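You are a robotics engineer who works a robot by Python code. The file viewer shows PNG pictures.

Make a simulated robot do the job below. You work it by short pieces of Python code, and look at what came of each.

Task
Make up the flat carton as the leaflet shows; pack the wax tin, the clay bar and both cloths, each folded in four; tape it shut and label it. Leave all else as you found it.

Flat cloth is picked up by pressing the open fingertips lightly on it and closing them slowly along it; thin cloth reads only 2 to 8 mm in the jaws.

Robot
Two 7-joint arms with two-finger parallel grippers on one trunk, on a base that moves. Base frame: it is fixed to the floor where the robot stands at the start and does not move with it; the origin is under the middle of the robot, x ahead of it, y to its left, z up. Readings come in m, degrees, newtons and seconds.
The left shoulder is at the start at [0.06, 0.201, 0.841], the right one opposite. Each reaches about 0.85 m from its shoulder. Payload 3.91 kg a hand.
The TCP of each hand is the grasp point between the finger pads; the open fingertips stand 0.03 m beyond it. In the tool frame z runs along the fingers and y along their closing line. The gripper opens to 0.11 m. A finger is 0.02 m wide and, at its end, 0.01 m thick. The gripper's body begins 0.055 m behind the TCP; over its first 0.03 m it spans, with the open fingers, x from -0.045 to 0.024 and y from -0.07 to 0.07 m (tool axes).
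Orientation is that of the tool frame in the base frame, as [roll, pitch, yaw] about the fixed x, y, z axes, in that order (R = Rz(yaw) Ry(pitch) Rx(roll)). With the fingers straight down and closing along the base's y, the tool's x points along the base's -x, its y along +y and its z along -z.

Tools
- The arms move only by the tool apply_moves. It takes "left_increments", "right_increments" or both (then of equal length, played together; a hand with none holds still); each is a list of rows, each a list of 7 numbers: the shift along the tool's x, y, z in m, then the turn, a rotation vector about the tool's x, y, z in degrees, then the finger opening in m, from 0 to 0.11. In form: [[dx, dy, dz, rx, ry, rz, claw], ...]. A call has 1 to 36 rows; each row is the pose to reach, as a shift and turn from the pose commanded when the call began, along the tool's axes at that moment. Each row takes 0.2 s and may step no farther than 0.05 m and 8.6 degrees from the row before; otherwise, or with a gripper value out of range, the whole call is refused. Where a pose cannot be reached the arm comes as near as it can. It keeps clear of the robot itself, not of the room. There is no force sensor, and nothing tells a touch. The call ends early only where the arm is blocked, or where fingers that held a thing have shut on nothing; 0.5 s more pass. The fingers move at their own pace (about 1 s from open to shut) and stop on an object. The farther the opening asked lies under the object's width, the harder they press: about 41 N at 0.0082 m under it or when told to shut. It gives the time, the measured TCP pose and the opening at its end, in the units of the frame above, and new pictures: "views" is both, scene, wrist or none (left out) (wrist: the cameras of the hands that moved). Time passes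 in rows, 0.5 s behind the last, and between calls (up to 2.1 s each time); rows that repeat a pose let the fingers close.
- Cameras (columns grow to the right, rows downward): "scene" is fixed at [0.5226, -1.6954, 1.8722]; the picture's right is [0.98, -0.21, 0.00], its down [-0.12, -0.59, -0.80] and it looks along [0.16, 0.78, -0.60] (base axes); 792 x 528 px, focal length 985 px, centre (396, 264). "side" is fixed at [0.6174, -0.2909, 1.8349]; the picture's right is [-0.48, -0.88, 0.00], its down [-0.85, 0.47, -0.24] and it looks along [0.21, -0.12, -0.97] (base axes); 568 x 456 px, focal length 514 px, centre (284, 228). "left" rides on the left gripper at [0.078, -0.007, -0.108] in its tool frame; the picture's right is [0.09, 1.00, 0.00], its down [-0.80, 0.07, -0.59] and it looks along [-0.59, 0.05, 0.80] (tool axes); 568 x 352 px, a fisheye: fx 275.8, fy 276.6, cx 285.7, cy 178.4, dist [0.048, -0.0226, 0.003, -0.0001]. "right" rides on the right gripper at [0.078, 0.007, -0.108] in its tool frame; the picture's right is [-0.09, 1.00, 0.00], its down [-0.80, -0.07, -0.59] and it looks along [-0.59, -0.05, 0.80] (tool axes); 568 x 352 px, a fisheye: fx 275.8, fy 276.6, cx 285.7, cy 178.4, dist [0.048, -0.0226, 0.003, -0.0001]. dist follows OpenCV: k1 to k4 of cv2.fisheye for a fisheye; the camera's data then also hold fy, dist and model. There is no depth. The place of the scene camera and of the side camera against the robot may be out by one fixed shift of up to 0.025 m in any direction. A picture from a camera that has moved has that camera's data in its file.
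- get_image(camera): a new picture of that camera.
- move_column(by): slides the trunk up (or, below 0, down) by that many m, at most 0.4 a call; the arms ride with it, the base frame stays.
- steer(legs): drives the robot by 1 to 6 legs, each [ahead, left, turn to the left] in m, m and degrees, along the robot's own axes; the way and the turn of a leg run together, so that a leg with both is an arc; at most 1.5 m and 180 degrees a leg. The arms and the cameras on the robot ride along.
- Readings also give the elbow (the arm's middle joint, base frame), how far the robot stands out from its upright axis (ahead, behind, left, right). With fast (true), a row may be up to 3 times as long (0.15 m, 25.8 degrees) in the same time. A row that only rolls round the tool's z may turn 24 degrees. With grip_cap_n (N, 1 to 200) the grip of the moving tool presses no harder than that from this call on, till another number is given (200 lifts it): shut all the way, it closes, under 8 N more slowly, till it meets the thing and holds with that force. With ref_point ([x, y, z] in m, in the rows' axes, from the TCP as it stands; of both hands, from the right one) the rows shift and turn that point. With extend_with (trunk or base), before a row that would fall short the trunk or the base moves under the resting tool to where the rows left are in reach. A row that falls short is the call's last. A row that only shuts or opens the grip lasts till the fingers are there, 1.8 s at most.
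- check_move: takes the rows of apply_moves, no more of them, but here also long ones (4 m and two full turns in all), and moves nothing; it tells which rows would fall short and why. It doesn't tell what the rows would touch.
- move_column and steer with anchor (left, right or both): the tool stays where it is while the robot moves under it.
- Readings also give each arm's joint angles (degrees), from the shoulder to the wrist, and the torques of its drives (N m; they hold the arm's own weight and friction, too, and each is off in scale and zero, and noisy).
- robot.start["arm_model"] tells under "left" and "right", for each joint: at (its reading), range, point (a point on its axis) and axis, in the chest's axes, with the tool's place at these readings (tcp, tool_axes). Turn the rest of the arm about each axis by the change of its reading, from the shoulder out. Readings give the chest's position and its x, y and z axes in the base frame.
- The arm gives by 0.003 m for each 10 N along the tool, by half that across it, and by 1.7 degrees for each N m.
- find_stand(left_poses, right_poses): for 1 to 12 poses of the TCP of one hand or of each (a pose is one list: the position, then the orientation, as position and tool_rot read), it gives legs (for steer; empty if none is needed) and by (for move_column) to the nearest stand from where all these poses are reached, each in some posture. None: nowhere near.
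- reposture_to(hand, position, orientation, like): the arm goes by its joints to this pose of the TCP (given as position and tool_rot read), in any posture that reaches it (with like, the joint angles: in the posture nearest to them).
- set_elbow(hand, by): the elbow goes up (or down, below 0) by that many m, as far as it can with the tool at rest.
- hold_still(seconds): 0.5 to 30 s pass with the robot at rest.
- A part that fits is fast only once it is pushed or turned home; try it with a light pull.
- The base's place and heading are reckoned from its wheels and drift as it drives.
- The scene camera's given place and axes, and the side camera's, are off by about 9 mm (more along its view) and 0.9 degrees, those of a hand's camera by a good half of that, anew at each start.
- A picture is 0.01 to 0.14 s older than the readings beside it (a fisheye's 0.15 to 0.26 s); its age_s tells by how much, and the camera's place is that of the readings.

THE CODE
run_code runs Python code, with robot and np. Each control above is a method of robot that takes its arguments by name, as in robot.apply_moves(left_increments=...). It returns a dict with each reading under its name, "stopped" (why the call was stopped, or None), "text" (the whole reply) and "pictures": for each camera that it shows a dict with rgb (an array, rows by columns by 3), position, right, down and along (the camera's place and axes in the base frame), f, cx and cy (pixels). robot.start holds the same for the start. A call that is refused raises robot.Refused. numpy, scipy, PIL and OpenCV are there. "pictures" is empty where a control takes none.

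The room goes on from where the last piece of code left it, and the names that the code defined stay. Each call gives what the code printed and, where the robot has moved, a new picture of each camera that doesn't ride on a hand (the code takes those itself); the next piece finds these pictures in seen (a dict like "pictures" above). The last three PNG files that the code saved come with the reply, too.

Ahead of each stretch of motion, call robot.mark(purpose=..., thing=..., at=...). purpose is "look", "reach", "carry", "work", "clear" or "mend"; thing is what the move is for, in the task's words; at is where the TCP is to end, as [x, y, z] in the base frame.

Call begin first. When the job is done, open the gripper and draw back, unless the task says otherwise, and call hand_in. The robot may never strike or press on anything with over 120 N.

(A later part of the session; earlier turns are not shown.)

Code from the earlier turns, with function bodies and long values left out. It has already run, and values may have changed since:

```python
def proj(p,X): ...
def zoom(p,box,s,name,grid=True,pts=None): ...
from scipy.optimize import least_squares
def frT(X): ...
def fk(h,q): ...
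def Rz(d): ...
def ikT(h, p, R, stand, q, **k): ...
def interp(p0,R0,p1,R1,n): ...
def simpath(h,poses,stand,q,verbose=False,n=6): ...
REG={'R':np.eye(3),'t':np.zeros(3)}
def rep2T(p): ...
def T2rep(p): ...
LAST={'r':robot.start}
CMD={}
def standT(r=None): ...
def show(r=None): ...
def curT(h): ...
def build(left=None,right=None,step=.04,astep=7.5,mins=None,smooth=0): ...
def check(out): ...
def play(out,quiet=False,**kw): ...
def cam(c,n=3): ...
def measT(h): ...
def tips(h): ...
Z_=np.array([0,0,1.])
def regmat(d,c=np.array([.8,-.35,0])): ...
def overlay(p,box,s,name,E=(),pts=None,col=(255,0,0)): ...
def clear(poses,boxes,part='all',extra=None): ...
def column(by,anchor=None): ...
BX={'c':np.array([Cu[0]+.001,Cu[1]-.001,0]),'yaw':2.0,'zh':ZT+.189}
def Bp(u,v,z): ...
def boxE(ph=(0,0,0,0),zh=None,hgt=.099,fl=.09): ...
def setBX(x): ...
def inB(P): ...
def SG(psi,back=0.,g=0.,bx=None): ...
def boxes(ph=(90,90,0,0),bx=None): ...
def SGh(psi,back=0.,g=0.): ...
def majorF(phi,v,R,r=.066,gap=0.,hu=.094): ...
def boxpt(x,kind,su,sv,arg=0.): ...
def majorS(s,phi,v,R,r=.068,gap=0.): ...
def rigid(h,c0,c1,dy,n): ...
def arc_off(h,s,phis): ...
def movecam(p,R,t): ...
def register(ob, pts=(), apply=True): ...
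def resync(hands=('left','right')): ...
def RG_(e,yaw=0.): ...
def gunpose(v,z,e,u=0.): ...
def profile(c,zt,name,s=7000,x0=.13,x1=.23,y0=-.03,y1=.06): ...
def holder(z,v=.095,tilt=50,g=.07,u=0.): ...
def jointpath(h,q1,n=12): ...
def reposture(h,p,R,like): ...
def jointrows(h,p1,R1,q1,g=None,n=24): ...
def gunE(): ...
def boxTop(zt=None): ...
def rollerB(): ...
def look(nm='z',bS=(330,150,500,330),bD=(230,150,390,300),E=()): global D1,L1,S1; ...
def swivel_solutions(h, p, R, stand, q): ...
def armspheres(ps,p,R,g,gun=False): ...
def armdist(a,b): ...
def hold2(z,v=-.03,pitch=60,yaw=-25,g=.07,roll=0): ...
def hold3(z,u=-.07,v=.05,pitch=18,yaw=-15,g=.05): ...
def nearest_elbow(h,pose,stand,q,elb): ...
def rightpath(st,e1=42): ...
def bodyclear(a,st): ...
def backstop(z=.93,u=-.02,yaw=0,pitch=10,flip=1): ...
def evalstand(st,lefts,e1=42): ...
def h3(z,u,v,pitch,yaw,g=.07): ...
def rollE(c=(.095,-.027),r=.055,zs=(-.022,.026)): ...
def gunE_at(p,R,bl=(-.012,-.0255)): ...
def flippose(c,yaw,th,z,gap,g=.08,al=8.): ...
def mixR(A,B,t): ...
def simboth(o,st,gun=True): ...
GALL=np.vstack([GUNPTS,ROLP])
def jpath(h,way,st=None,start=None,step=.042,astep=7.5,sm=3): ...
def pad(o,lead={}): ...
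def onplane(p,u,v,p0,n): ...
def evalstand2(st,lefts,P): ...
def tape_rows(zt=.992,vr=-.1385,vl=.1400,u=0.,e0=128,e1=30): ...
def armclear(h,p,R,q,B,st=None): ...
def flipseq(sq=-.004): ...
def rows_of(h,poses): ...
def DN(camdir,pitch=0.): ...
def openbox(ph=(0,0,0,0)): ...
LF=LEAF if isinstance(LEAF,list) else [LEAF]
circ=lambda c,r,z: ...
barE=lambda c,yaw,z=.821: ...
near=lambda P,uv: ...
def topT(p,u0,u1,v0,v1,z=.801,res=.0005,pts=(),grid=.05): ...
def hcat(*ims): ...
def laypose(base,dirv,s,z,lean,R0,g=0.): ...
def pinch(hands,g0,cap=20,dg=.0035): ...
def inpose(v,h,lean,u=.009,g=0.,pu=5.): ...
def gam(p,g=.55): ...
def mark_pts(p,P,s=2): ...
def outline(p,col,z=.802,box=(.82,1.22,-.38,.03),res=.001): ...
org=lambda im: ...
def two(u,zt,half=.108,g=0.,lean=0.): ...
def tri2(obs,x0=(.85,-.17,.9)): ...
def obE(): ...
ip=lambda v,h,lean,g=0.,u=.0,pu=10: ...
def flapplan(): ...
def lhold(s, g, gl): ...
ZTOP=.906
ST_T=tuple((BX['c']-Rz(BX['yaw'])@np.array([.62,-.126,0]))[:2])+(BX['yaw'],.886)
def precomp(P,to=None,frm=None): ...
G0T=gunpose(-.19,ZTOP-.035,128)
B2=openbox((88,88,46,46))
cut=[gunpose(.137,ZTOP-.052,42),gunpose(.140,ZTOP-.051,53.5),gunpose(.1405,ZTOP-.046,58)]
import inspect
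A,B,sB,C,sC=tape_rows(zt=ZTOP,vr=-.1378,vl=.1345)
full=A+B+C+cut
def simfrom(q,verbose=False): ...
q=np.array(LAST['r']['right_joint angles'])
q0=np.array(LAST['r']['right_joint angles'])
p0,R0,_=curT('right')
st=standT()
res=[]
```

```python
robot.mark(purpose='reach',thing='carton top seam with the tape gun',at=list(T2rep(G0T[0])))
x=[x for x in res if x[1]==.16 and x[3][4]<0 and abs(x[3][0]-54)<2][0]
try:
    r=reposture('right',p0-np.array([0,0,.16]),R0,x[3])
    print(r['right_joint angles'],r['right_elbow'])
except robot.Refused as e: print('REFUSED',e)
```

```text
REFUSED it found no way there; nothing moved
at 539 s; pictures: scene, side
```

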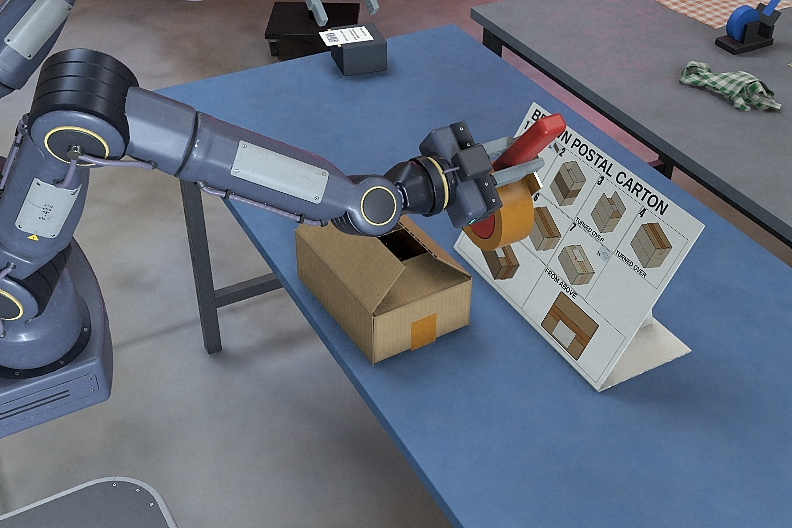

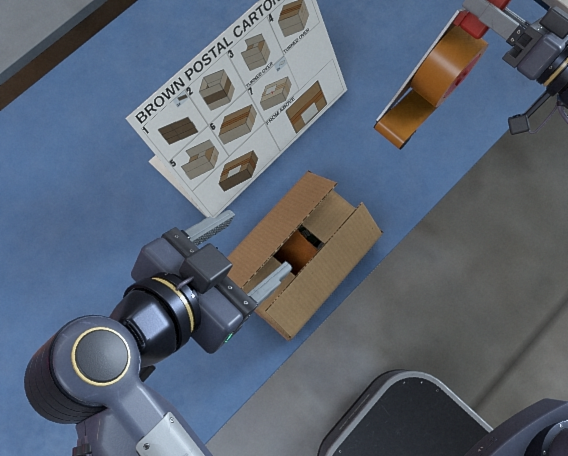

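```python
def simanchor(q,dz,null=3.,n=25):
    st=list(standT());z0=st[3]
    for t in np.linspace(0,1,n)[1:]:
        st[3]=z0+dz*t;q,e,ps=ikT('right',p0,R0,st,q,null=null,it=30)
    return q,e,ps,tuple(st)
def simdown(q,st,P1,R1,null=3.,n=25):
    p,R,_,_=fk('right',q);p=Rz(st[2])@p+[st[0],st[1],st[3]];R=Rz(st[2])@R
    for pp,RR in interp(p,R,P1,R1,n): q,e,ps=ikT('right',pp,RR,st,q,null=null,it=30)
    return q,e,ps
for null in(0,1,3):
    q,e,ps,st2=simanchor(q0,-.255,null);print('null',null,q.round(0),e,ps[3].round(3))
q,e,ps,st2=simanchor(q0,-.255,0)
for s in swivel_solutions('right',p0,R0,st2,q):
    print(s[0].round(0),s[1][3].round(3),'->',[simdown(s[0],st2,G0T[0],G0T[1],nl)[0].round(0).tolist() for nl in(0,1)])
```

```text
null 0 [ 18.  15.  -1.  53.  42.  29. -20.] 3.433014114879201e-06 [ 0.158 -0.851  1.185]
null 1 [ 18.  15.  -1.  53.  42.  29. -20.] 5.517833162248288e-07 [ 0.158 -0.851  1.185]
null 3 [ 18.  15.   0.  53.  41.  29. -19.] 1.6433473264800728e-06 [ 0.158 -0.852  1.185]
[ 56.  44. 112.  53. -84.  44.  39.] [ 0.21  -0.979  1.05 ] -> [[77.0, 67.0, 105.0, 91.0, -124.0, 24.0, 73.0], [65.0, 27.0, 50.0, 91.0, -55.0, -21.0, 50.0]]
[ 58.  40. 105.  53. -74.  39.  38.] [ 0.193 -0.975  1.068] -> [[78.0, 61.0, 99.0, 91.0, -128.0, 18.0, 84.0], [68.0, 29.0, 55.0, 91.0, -53.0, -19.0, 45.0]]
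[ 60.  36.  97.  53. -64.  35.  35.] [ 0.18  -0.968  1.086] -> [[67.0, 28.0, 52.0, 91.0, -54.0, -20.0, 47.0], [71.0, 31.0, 60.0, 91.0, -50.0, -17.0, 40.0]]
[ -10.   55. -134.   53.  146.   75.  -16.] [ 0.344 -0.729  1.088] -> [[-15.0, 77.0, -115.0, 91.0, 162.0, 83.0, -48.0], [-16.0, 35.0, -67.0, 91.0, 132.0, 57.0, -88.0]]
[ 60.  32.  90.  53. -54.  32.  32.] [ 0.17  -0.959  1.102] -> [[71.0, 31.0, 60.0, 91.0, -50.0, -17.0, 39.0], [73.0, 34.0, 65.0, 91.0, -46.0, -15.0, 32.0]]
[ -14.   51. -126.   53.  137.   71.  -20.] [ 0.327 -0.721  1.11 ] -> [[-17.0, 73.0, -111.0, 91.0, 158.0, 81.0, -52.0], [-15.0, 34.0, -65.0, 91.0, 131.0, 56.0, -89.0]]
[ 60.  29.  83.  53. -44.  29.  27.] [ 0.162 -0.949  1.116] -> [[74.0, 35.0, 67.0, 91.0, -44.0, -14.0, 29.0], [75.0, 36.0, 69.0, 91.0, -40.0, -13.0, 23.0]]
[ 59.  26.  76.  53. -33.  27.  22.] [ 0.157 -0.938  1.128] -> [[76.0, 37.0, 72.0, 91.0, -36.0, -12.0, 17.0], [76.0, 38.0, 73.0, 91.0, -32.0, -11.0, 13.0]]
[ -18.   47. -118.   53.  129.   67.  -24.] [ 0.307 -0.719  1.13 ] -> [[-19.0, 65.0, -103.0, 91.0, 152.0, 78.0, -60.0], [-14.0, 32.0, -63.0, 91.0, 130.0, 55.0, -91.0]]
[ 57.  24.  69.  53. -23.  26.  17.] [ 0.153 -0.928  1.138] -> [[77.0, 40.0, 75.0, 91.0, -27.0, -10.0, 6.0], [77.0, 40.0, 76.0, 91.0, -24.0, -10.0, 2.0]]
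[ 54.  22.  62.  53. -13.  25.  11.] [ 0.151 -0.917  1.147] -> [[78.0, 42.0, 78.0, 91.0, -17.0, -10.0, -6.0], [78.0, 42.0, 78.0, 91.0, -15.0, -9.0, -9.0]]
[ -21.   42. -110.   53.  120.   63.  -27.] [ 0.286 -0.721  1.149] -> [[-20.0, 57.0, -95.0, 91.0, 146.0, 73.0, -68.0], [-12.0, 31.0, -60.0, 91.0, 130.0, 54.0, -92.0]]
[51. 20. 54. 53. -3. 25.  5.] [ 0.15  -0.907  1.155] -> [[78.0, 44.0, 80.0, 91.0, -7.0, -9.0, -18.0], [78.0, 44.0, 81.0, 91.0, -4.0, -9.0, -21.0]]
[47. 18. 46. 53.  6. 25.  0.] [ 0.15  -0.897  1.162] -> [[78.0, 46.0, 82.0, 91.0, 4.0, -9.0, -31.0], [79.0, 46.0, 83.0, 91.0, 6.0, -9.0, -34.0]]
[ -22.   38. -101.   53.  112.   59.  -30.] [ 0.265 -0.728  1.165] -> [[-21.0, 50.0, -87.0, 91.0, 141.0, 68.0, -75.0], [-11.0, 30.0, -57.0, 91.0, 129.0, 52.0, -93.0]]
[42. 17. 38. 53. 14. 25. -5.] [ 0.151 -0.887  1.168] -> [[79.0, 48.0, 85.0, 91.0, 17.0, -10.0, -47.0], [79.0, 48.0, 85.0, 91.0, 18.0, -10.0, -48.0]]
[37. 16. 28. 53. 22. 26. -9.] [ 0.152 -0.878  1.173] -> [[79.0, 51.0, 89.0, 91.0, 33.0, -11.0, -66.0], [79.0, 51.0, 89.0, 91.0, 31.0, -11.0, -64.0]]
[-23.  33. -93.  53. 103.  54. -31.] [ 0.244 -0.739  1.178] -> [[-19.0, 43.0, -79.0, 91.0, 136.0, 63.0, -81.0], [-9.0, 29.0, -54.0, 91.0, 128.0, 51.0, -94.0]]
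[ 31.  15.  19.  53.  29.  27. -13.] [ 0.153 -0.869  1.178] -> [[65.0, 27.0, 50.0, 91.0, 125.0, 21.0, -131.0], [58.0, 24.0, 39.0, 91.0, 123.0, 25.0, -124.0]]
[ 24.  15.   9.  53.  36.  28. -17.] [ 0.156 -0.86   1.182] -> [[52.0, 22.0, 30.0, 91.0, 123.0, 28.0, -120.0], [48.0, 22.0, 25.0, 91.0, 122.0, 29.0, -118.0]]
[ 18.  15.  -1.  53.  42.  29. -20.] [ 0.158 -0.851  1.185] -> [[40.0, 21.0, 14.0, 91.0, 122.0, 32.0, -114.0], [39.0, 21.0, 13.0, 91.0, 122.0, 32.0, -114.0]]
[-23.  29. -83.  53.  95.  49. -32.] [ 0.225 -0.753  1.187] -> [[-17.0, 37.0, -70.0, 91.0, 133.0, 58.0, -87.0], [-7.0, 27.0, -50.0, 91.0, 128.0, 50.0, -96.0]]
[ 11.  15. -11.  53.  48.  30. -22.] [ 0.162 -0.841  1.188] -> [[30.0, 20.0, 1.0, 91.0, 123.0, 35.0, -111.0], [30.0, 20.0, 2.0, 91.0, 123.0, 35.0, -111.0]]
[  4.  15. -22.  53.  54.  32. -25.] [ 0.166 -0.832  1.191] -> [[21.0, 21.0, -11.0, 91.0, 123.0, 38.0, -107.0], [22.0, 20.0, -9.0, 91.0, 123.0, 38.0, -108.0]]
[-21.  25. -74.  53.  87.  45. -32.] [ 0.208 -0.768  1.192] -> [[-13.0, 32.0, -62.0, 91.0, 130.0, 54.0, -91.0], [-4.0, 26.0, -46.0, 91.0, 127.0, 48.0, -97.0]]
[ -2.  16. -32.  53.  60.  34. -27.] [ 0.17  -0.821  1.193] -> [[12.0, 21.0, -22.0, 91.0, 124.0, 41.0, -105.0], [15.0, 21.0, -19.0, 91.0, 124.0, 40.0, -105.0]]
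[ -9.  18. -43.  53.  66.  36. -29.] [ 0.177 -0.81   1.195] -> [[5.0, 23.0, -33.0, 91.0, 125.0, 44.0, -102.0], [8.0, 22.0, -28.0, 91.0, 125.0, 42.0, -103.0]]
[-18.  22. -63.  53.  79.  41. -32.] [ 0.195 -0.783  1.195] -> [[-8.0, 28.0, -52.0, 91.0, 128.0, 50.0, -95.0], [-1.0, 25.0, -41.0, 91.0, 126.0, 46.0, -99.0]]
[-14.  20. -53.  53.  72.  38. -31.] [ 0.185 -0.797  1.195] -> [[-2.0, 25.0, -43.0, 91.0, 126.0, 47.0, -98.0], [3.0, 23.0, -35.0, 91.0, 125.0, 44.0, -101.0]]
at 539 s; pictures: none, as the robot has not moved
```

```python
robot.mark(purpose='reach',thing='carton top flaps and seam with the tape gun',at=list(T2rep(G0T[0])))
r=column(ST_T[3]-standT()[3],anchor='right')
print(r['stopped'],r['right_joint angles'],r['right_elbow'],r['left_joint angles'],standT())
```

```text
t 543.1 stopped None stand [ 0.009 -0.518  1.697  0.886]
  left [ 0.6304 -0.5129  1.0436] dev [-0.001   0.0003  0.0009] 0.0 g 0.0749 q [-19  53 -13  28  40  92 -75] tq [-6.41, -16.07, 0.62, -6.48, 0.73, -0.35, 0.08]
  right [ 0.6399 -0.9631  1.2655] dev [-0.0006 -0.0005  0.001 ] 0.1 g 0.0218 q [ 18  13   0  54  41  29 -19] tq [-3.52, -14.57, 2.99, -9.47, 0.94, -1.12, 0.12]
None [18.0, 13.3, -0.3, 54.3, 41.1, 28.8, -19.3] [0.349, -0.763, 1.187] [-18.6, 52.8, -13.1, 28.5, 39.9, 91.8, -74.8] (np.float64(0.00873424028585553), np.float64(-0.5179272490883737), np.float64(1.6970064611853541), 0.886)
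at 543 s; pictures: scene, side
```

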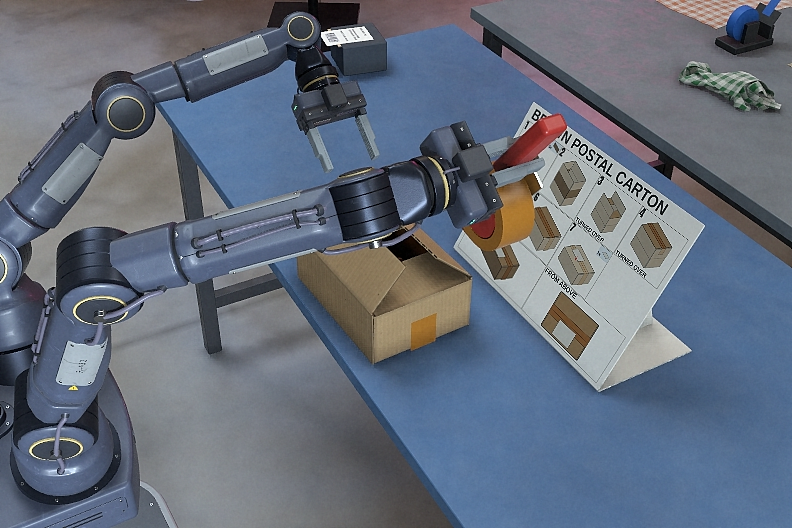

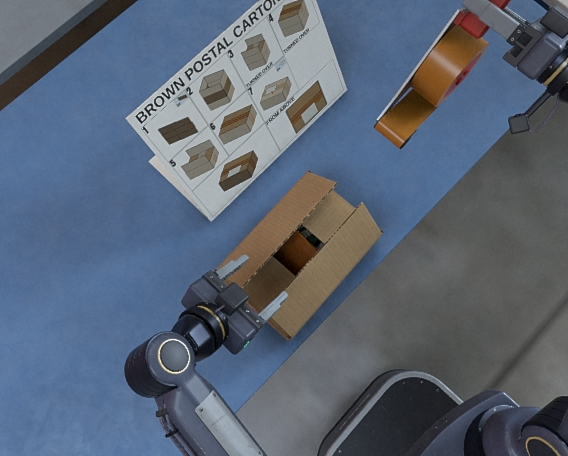

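```python
r=robot.set_elbow(hand='right',by=-.07);LAST['r']=r;show(r);print(r['text'][:300])
L1=cam('left',3);S1=cam('scene',3);D1=cam('side',3)
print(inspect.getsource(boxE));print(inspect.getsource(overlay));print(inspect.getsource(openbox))
overlay(L1,(0,0,568,352),2.2,'a.png',boxE(46))
```

```text
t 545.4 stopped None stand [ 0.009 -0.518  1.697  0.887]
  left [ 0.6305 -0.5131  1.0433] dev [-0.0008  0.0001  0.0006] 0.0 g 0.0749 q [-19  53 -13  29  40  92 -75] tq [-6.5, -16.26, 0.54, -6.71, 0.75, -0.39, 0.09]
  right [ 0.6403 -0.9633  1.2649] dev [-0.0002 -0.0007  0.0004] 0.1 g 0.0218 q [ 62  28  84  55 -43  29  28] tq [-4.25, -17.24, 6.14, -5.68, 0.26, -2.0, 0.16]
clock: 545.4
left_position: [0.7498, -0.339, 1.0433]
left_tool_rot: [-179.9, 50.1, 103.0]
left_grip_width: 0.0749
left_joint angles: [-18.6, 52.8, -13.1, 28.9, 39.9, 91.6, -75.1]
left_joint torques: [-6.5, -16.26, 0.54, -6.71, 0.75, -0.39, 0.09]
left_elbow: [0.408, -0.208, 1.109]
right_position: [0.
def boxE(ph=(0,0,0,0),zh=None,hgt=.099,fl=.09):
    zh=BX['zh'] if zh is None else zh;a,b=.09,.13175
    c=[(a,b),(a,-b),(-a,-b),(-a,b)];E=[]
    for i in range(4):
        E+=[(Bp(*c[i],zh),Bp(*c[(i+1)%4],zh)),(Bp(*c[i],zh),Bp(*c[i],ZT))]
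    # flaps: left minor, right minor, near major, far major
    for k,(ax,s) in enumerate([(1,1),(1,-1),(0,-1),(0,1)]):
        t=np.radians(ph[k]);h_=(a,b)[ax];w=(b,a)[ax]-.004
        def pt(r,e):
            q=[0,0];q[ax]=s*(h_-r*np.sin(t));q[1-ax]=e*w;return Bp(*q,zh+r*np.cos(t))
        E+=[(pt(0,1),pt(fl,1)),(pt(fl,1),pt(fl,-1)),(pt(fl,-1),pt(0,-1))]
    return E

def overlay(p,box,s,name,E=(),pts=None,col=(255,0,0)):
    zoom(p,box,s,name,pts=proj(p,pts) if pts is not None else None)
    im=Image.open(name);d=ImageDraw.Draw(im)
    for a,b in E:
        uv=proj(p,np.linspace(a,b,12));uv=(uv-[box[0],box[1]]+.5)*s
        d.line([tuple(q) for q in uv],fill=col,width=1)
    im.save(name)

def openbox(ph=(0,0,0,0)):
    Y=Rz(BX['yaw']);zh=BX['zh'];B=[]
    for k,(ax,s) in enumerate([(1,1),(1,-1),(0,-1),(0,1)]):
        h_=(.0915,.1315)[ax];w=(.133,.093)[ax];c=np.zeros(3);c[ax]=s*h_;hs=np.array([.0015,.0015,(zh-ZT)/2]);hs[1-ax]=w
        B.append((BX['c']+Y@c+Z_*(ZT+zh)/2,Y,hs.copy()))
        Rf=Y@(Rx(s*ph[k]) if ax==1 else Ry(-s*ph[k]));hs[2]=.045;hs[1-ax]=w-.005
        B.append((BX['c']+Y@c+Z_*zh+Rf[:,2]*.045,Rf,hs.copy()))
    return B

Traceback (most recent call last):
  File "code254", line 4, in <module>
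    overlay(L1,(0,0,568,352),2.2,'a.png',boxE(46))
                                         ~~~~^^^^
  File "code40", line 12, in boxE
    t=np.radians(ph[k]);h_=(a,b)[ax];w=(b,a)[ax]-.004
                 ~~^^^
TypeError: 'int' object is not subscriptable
at 545 s; pictures: scene, side
```

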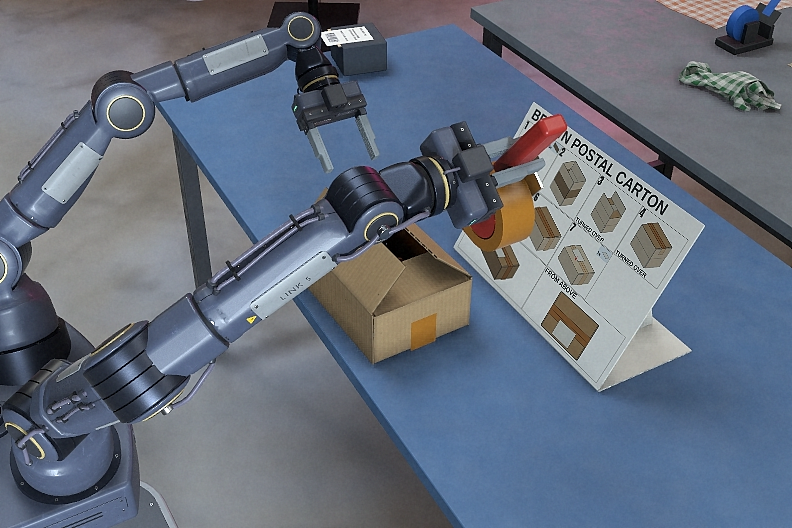

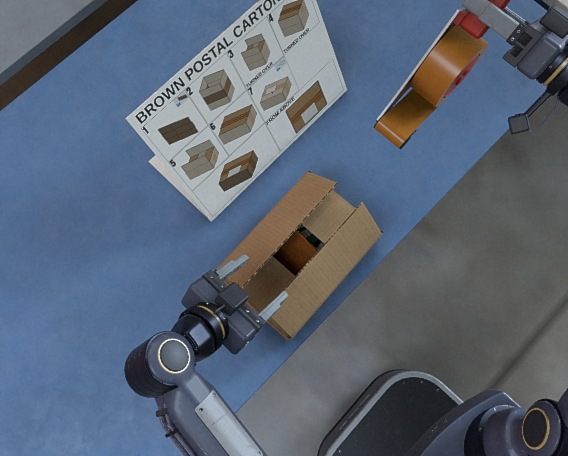

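```python
EB=boxE((70,70,46,46))
overlay(gam(L1,.8),(0,0,568,352),2.2,'a.png',EB)
overlay(D1,(190,150,400,360),5,'b.png',EB,pts=tips('left'))
overlay(S1,(280,120,490,380),4,'c.png',EB,pts=tips('left'))
```

```text
at 545 s; pictures: a.png, b.png, c.png
```

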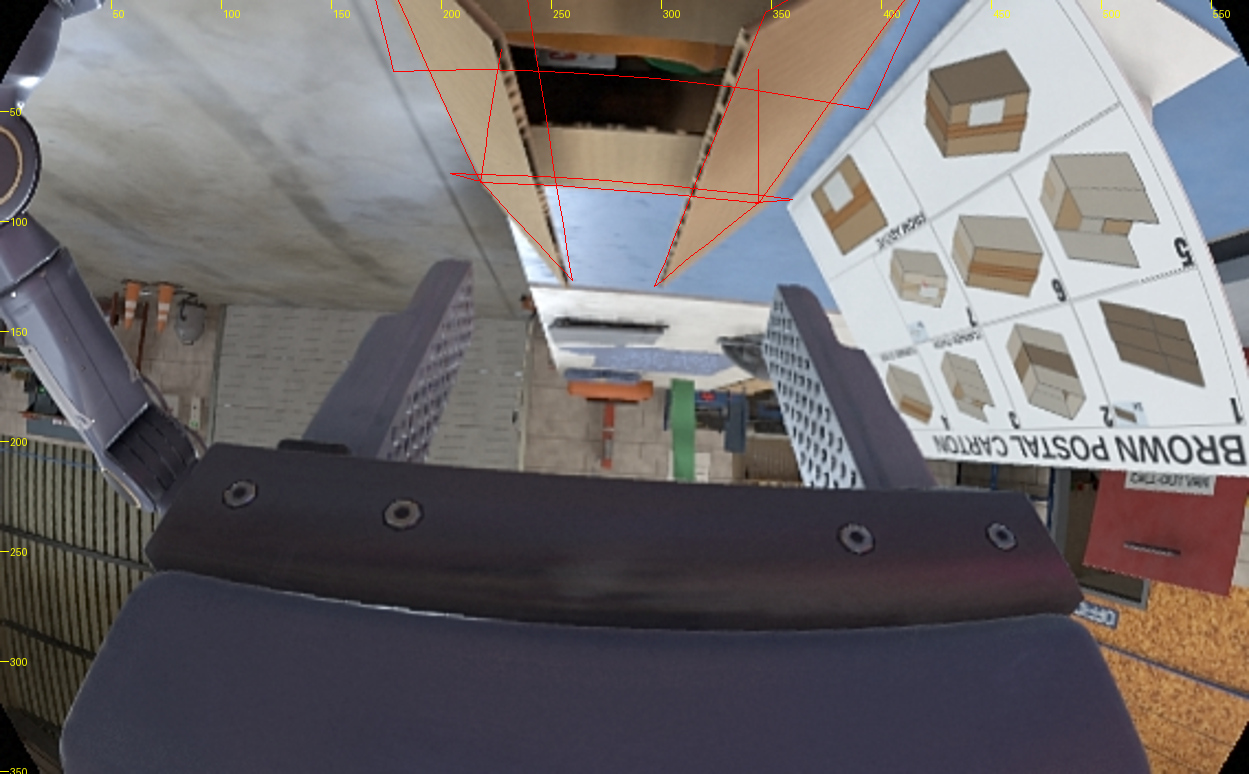

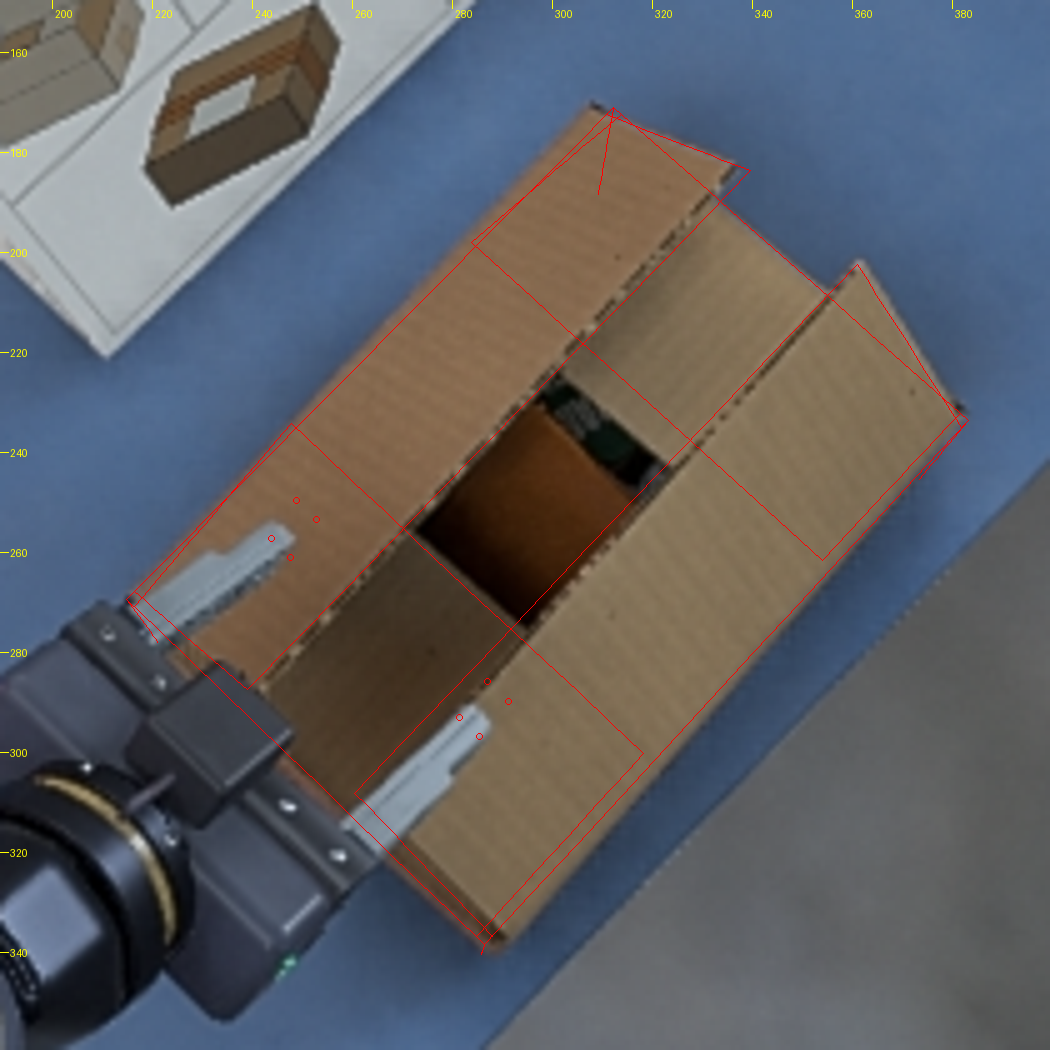

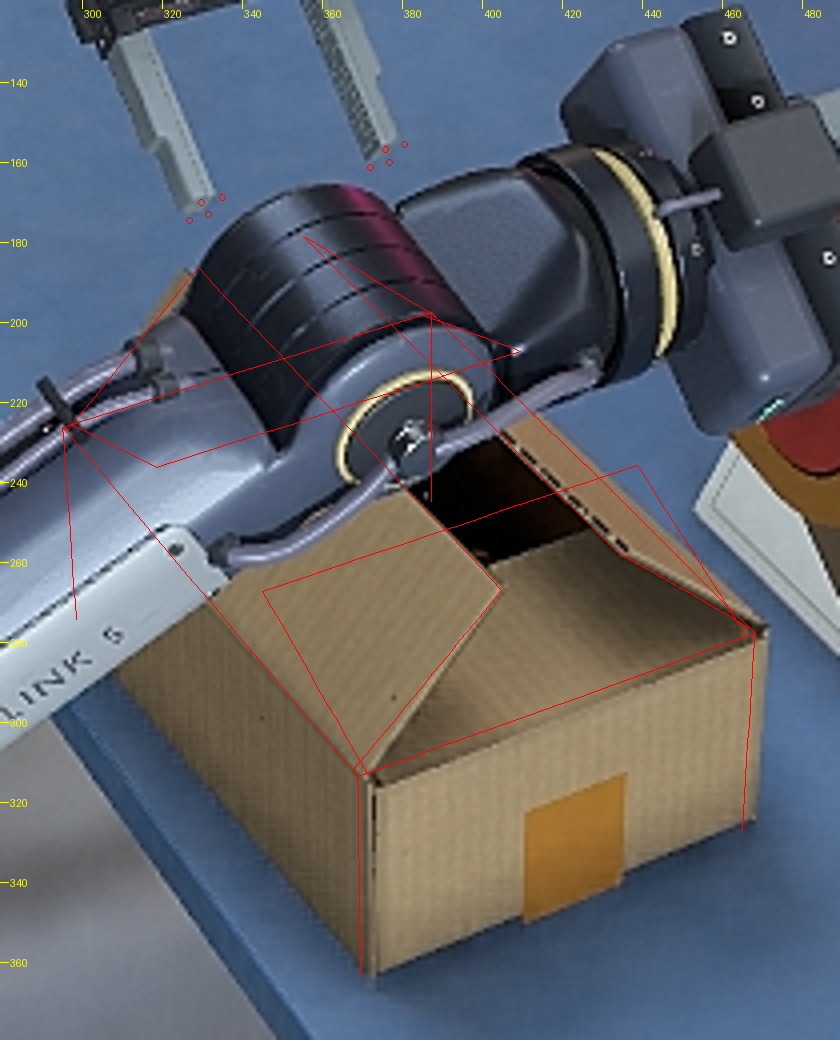

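```python
tp=tips('left');print(tp.round(3));print(proj(D1,tp).round(1))
def shiftreg(du,dv):
    t=np.array([du,dv,0.]);tb=frT(t);REG['t']=REG['t']+tb
pl=measT('left')[0].copy()
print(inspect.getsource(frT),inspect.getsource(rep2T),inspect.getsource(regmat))
```

```text
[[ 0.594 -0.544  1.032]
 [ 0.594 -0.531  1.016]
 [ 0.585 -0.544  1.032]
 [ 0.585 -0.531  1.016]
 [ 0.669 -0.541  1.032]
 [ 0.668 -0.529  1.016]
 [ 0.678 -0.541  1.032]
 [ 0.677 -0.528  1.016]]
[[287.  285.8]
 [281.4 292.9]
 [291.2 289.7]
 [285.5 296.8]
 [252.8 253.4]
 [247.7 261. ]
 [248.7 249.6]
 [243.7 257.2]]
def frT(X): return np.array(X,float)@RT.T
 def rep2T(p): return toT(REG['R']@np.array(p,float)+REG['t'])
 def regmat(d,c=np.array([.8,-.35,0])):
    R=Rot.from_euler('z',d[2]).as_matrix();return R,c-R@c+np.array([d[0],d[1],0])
at 545 s; pictures: none, as the robot has not moved
```

```python
shiftreg(-.002,.005);print(measT('left')[0]-pl)
CMD['right'][2]=0.
Lw=[holder(.975,g=.075),holder(.93,g=.072),holder(ZTOP-.003,g=.07)]
Rw=[(curT('right')[0]*.55+G0T[0]*.45,G0T[1],0.),(curT('right')[0]*.15+G0T[0]*.85,G0T[1],0.),G0T]
o=build(left=Lw,right=Rw,step=[.025,.02,.008],astep=6,smooth=1)
rr=check(o);S=simboth(o,standT());print(clear([(p,R,.022) for p,R,g in o['right']],openbox((90,90,46,46))+LF,extra=GALL))
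assert 'every row' in rr['text']
robot.mark(purpose='work',thing='long top flaps of the carton',at=list(T2rep(Lw[-1][0])))
r=play(o)
L1=cam('left',3);S1=cam('scene',3);D1=cam('side',3);Rr=cam('right',3)
EB=boxTop(ZTOP)
overlay(gam(L1,.8),(100,0,468,220),3,'a.png',EB)
overlay(D1,(190,130,440,360),4,'b.png',EB,pts=tips('left'))
overlay(S1,(280,170,560,420),4,'c.png',EB+gunE(),pts=tips('left'))
```

```text
[-0.002  0.005  0.   ]
16 rows: every row is in reach
left err 0.0000 mar 24 [[-18.0, 55.0, -12.0, 27.0, 39.0, 91.0, -75.0], [-16.0, 53.0, -6.0, 36.0, 34.0, 85.0, -79.0], [-13.0, 53.0, -1.0, 42.0, 30.0, 80.0, -81.0], [-10.0, 53.0, 4.0, 46.0, 27.0, 76.0, -82.0]] [ -8.  53.   8.  48.  24.  74. -83.]
right err 0.0000 mar 53 [[64.0, 29.0, 83.0, 59.0, -41.0, 24.0, 27.0], [73.0, 30.0, 80.0, 75.0, -36.0, 8.0, 24.0], [76.0, 33.0, 77.0, 84.0, -36.0, -2.0, 22.0], [76.0, 36.0, 73.0, 88.0, -38.0, -8.0, 22.0]] [ 75.  37.  70.  90. -41. -12.  23.]
arms [0.273, 0.273, 0.273, 0.273, 0.273, 0.273, 0.273, 0.273, 0.273, 0.273, 0.273, 0.273, 0.273, 0.273, 0.273, 0.273]
[0.139 0.119 0.101 0.084 0.07  0.062 0.057 0.056 0.058 0.05  0.046 0.045 0.045 0.045 0.045 0.045]
t 549.8 stopped None stand [ 0.007 -0.513  1.697  0.886]
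  left [ 0.6289 -0.5077  0.935 ] dev [-0.0013  0.0003  0.0051] 0.8 g 0.0692 q [-16  51 -11  51  40  76 -90] tq [-4.76, -10.42, -0.75, -3.42, -0.92, -0.15, 0.08]
  right [ 0.6405 -0.9564  1.0123] dev [-0.001   0.0004  0.0014] 0.2 g 0.0218 q [ 76  35  69  91 -44 -13  29] tq [-3.98, -16.49, 7.48, -5.99, 0.13, -1.94, 0.2]
at 550 s; pictures: scene, side, a.png, b.png, c.png
```

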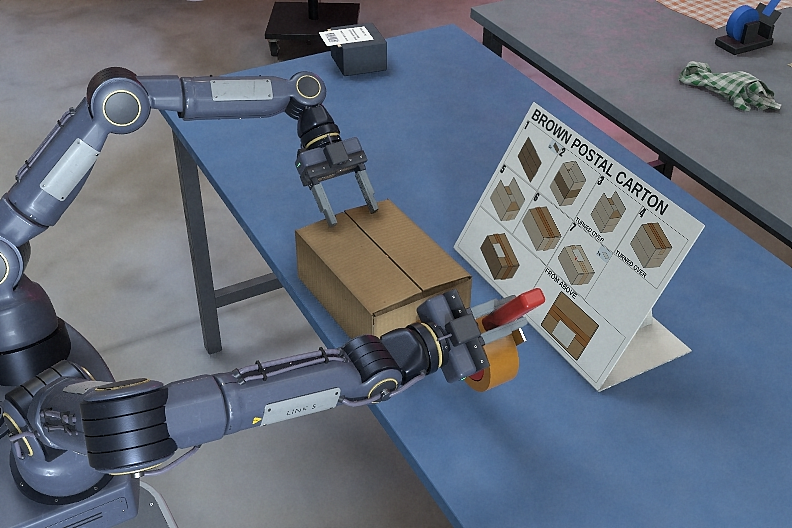

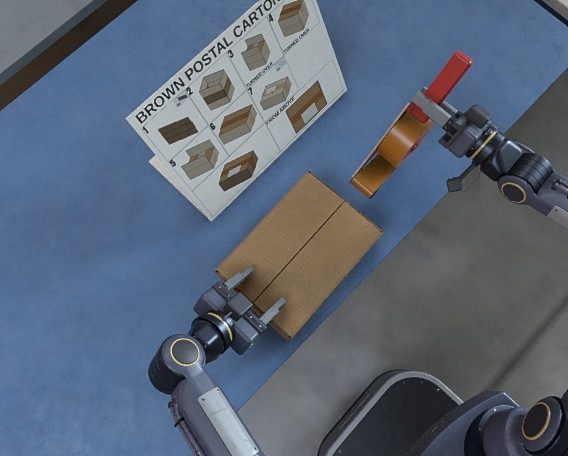

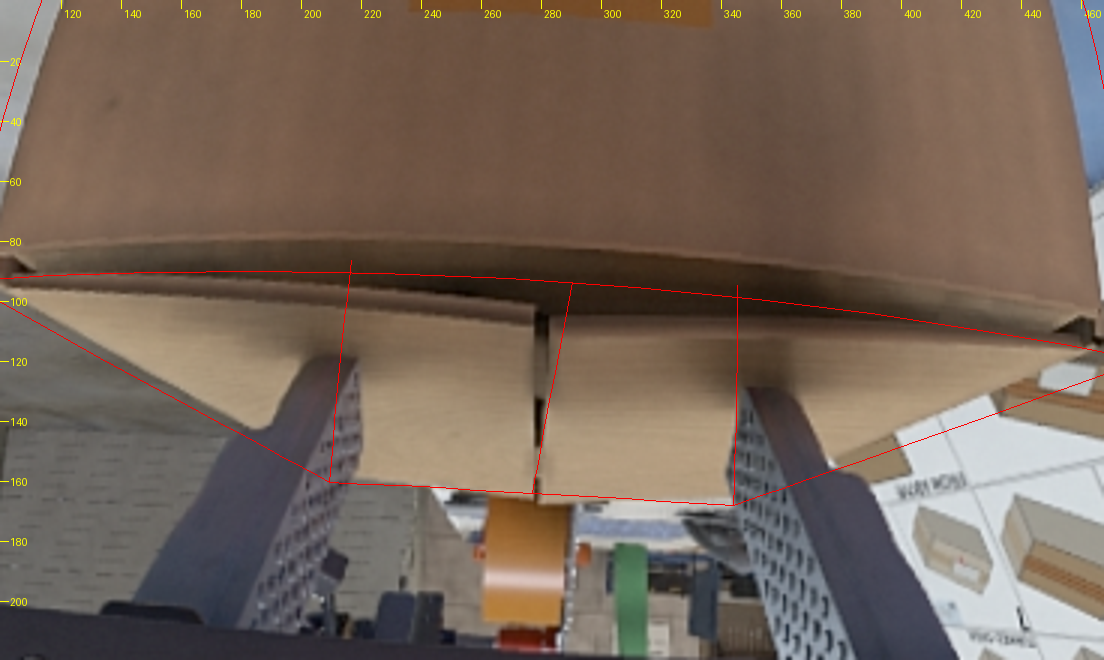

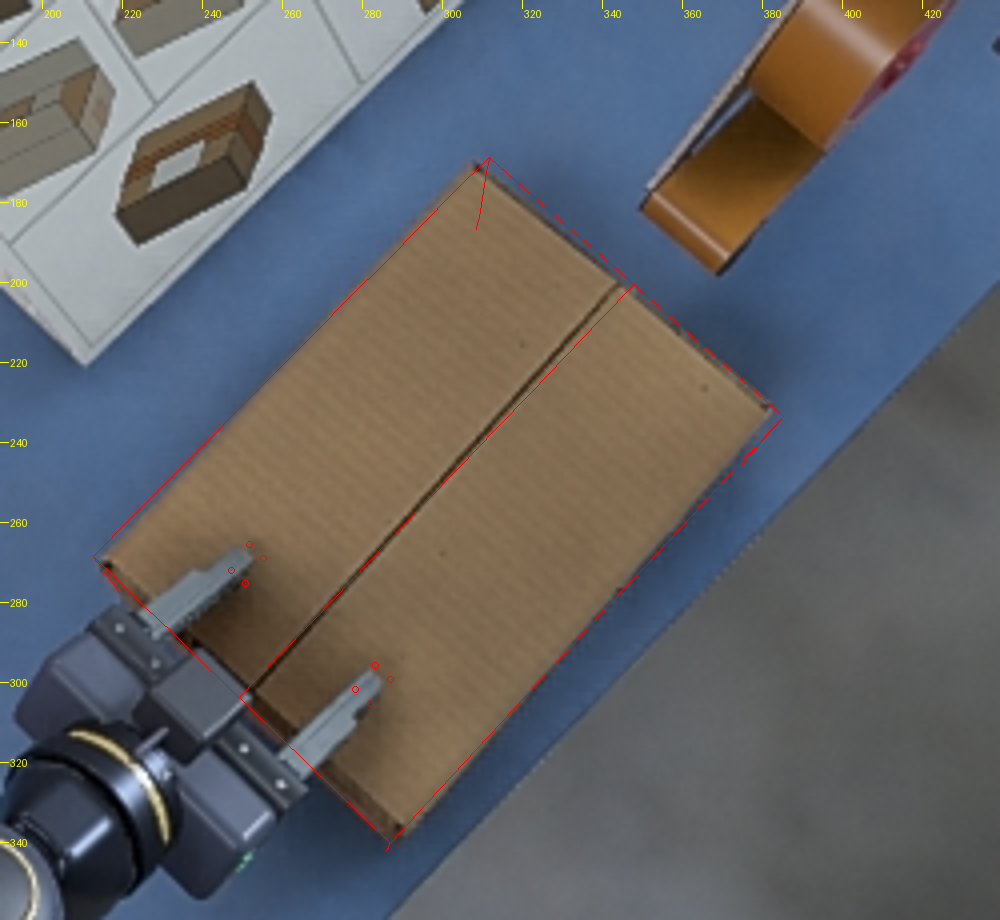

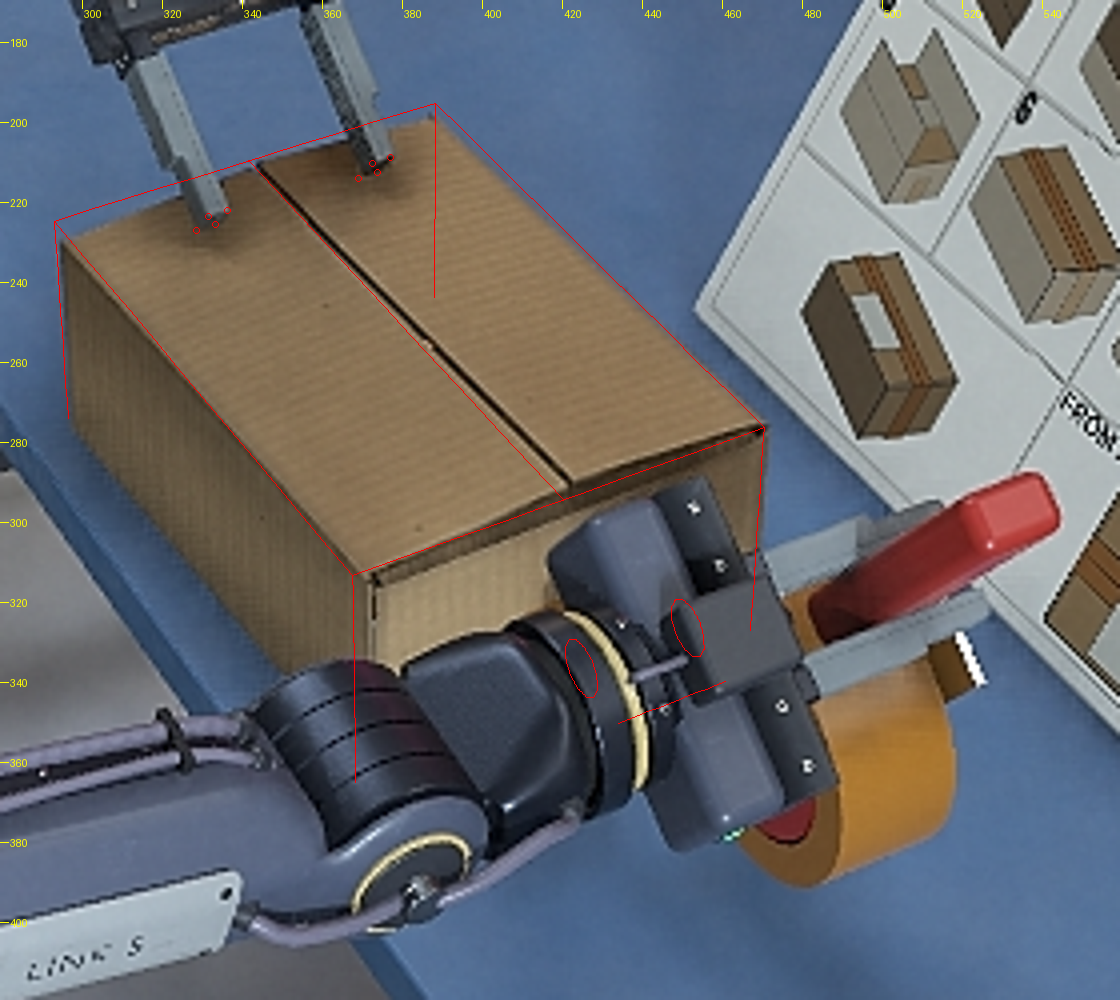

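```python
a,b=.0925,.1328
obs=[(D1,(a,-b,.904),(307.5,170.3)),(D1,(-a,-b,.904),(383,231.5)),(D1,(a,b,.904),(214.5,270.5)),(D1,(-a,b,.904),(289.5,340)),
     (S1,(-a,-b,.903),(372,315)),(S1,(a,-b,.903),(471,277)),(S1,(-a,b,.903),(294.5,230)),(S1,(a,b,.903),(388.5,198))]
def f(x):
    return np.concatenate([proj(c_,np.array([x[0],x[1],0])+Rz(x[2])@np.array(P))[0]-uv for c_,P,uv in obs])
s=least_squares(f,[.6335,-.6195,1.7],x_scale=[.001,.001,.3]);print(s.x,s.fun.round(1),BX)
BXold=dict(BX);BX['c']=np.array([s.x[0],s.x[1],0.]);BX['yaw']=float(s.x[2])
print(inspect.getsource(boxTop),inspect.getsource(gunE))
EB=boxTop(ZTOP)
overlay(gam(L1,.8),(90,0,478,220),3,'a.png',EB+gunE())
overlay(D1,(300,140,420,250),8,'b.png',EB+gunE())
overlay(gam(Rr,.8),(0,0,568,352),2,'c.png',EB+gunE())
```

```text
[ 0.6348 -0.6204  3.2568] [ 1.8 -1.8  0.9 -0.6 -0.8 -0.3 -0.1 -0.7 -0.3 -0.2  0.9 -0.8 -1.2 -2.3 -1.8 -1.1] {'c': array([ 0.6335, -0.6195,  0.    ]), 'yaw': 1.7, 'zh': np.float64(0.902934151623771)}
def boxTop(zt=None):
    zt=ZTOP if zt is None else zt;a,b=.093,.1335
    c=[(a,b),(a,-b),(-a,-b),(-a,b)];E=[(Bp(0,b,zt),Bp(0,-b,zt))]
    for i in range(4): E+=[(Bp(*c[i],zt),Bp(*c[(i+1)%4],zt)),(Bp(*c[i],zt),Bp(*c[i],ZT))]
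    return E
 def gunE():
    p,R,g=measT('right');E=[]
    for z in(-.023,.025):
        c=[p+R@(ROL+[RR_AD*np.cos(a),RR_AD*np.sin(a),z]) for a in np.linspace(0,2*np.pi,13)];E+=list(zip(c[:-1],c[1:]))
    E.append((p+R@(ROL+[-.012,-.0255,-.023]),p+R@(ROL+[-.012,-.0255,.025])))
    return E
at 550 s; pictures: a.png, b.png, c.png
```

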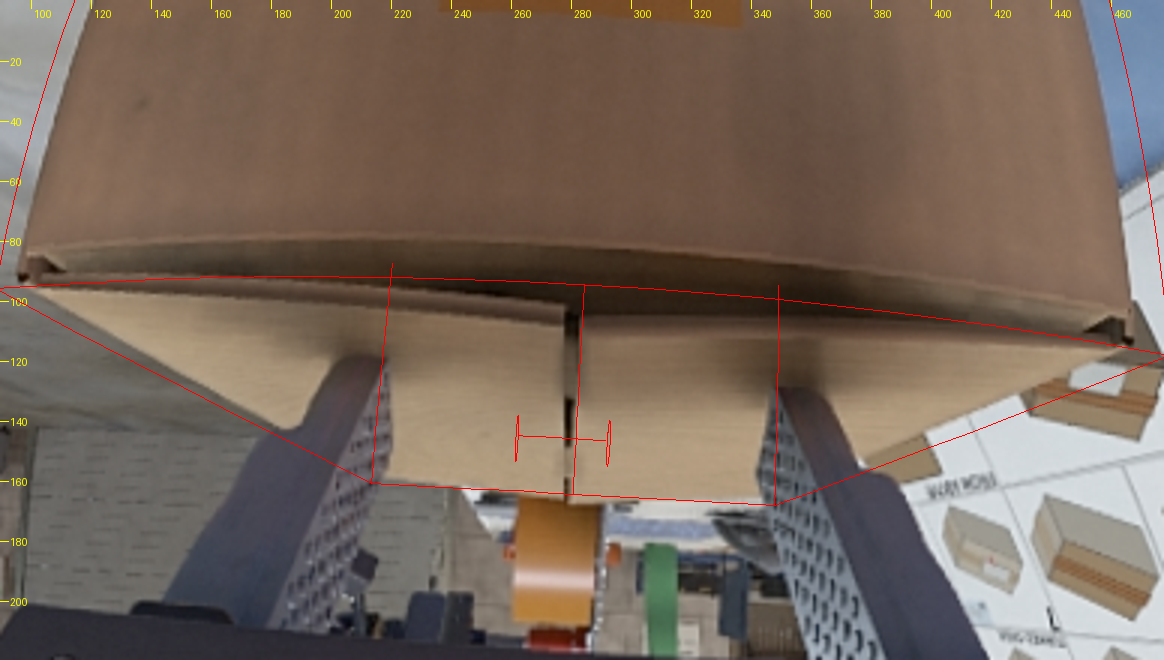

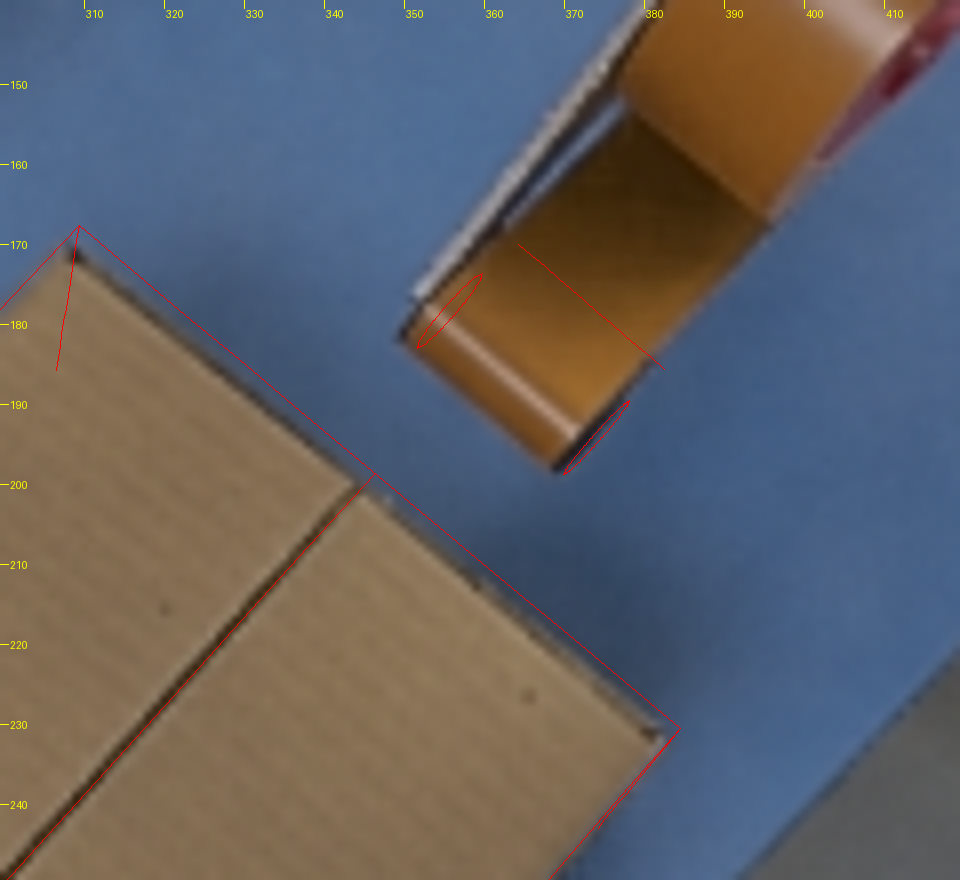

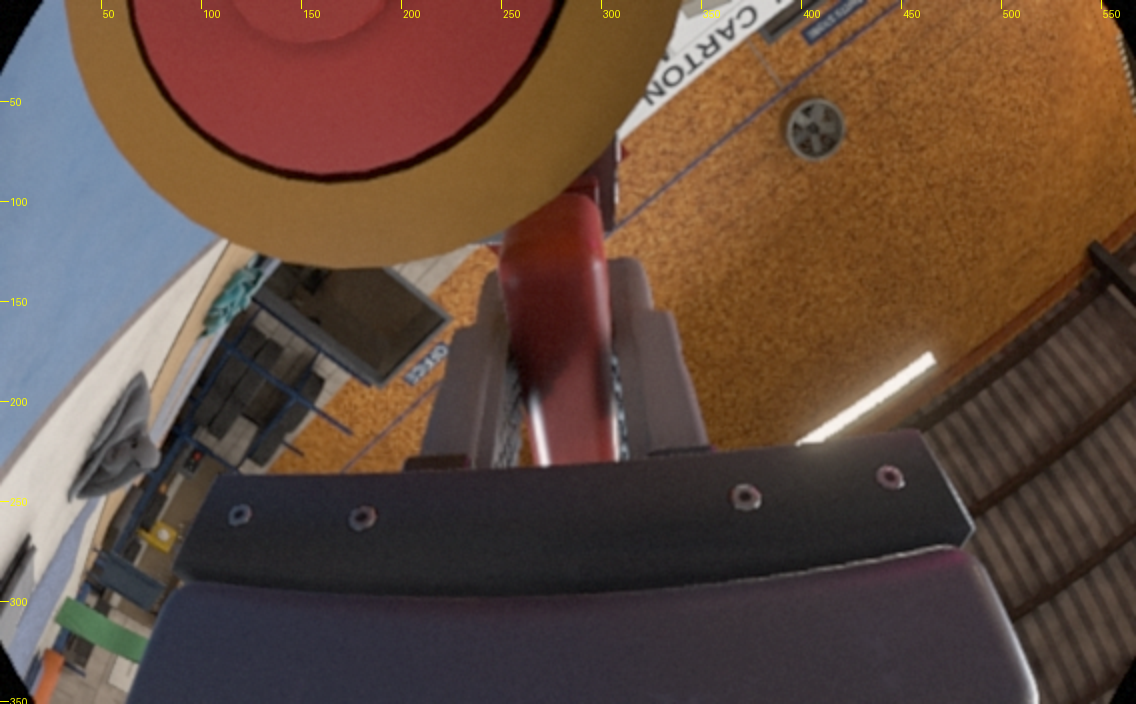

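```python
shiftreg(.0025,.001)
ZTOP=.9055
A,B,sB,C,sC=tape_rows(zt=ZTOP,vr=-.1378,vl=.1345)
pl,Rl,gl=curT('left');print(rollerB(),inB(pl) if 1 else 0)
Lw=[(pl-Z_*.010,Rl,gl),None]
o=build(left=Lw,right=A,step=[.009,.006],astep=3,smooth=0)
rr=check(o);assert 'every row' in rr['text']
robot.mark(purpose='work',thing='tape on the carton top seam',at=list(T2rep(C[-1][0])))
r=play(o)
print('roller',rollerB().round(4),'tips z',tips('left')[:,2].min())
L1=cam('left',3);S1=cam('scene',3);D1=cam('side',3)
EB=boxTop(ZTOP)
overlay(gam(L1,.8),(90,0,478,220),3,'a.png',EB+gunE())
overlay(D1,(300,140,420,250),8,'b.png',EB+gunE())
zoom(S1,(280,170,560,420),4,'c.png')
```

```text
[-0.0054 -0.1874  0.8726] [0.0043 0.1133 0.027 ]
8 rows: every row is in reach
t 551.8 stopped None stand [ 0.009 -0.512  1.697  0.886]
  left [ 0.6314 -0.5075  0.9304] dev [-0.0013 -0.0005  0.0105] 1.2 g 0.0692 q [-16  52 -11  51  40  76 -90] tq [-2.68, -5.53, -2.34, -0.69, -2.64, -0.29, -0.18]
  right [ 0.6473 -0.9097  0.9952] dev [-0.0017 -0.0045  0.0018] 1.9 g 0.0218 q [ 67  31  59  96 -36 -21  23] tq [-8.07, -14.76, 9.63, -3.64, 0.19, -1.3, 1.06]
roller [-0.0013 -0.1469  0.8505] tips z 0.9036657175443182
at 552 s; pictures: scene, side, a.png, b.png, c.png
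```

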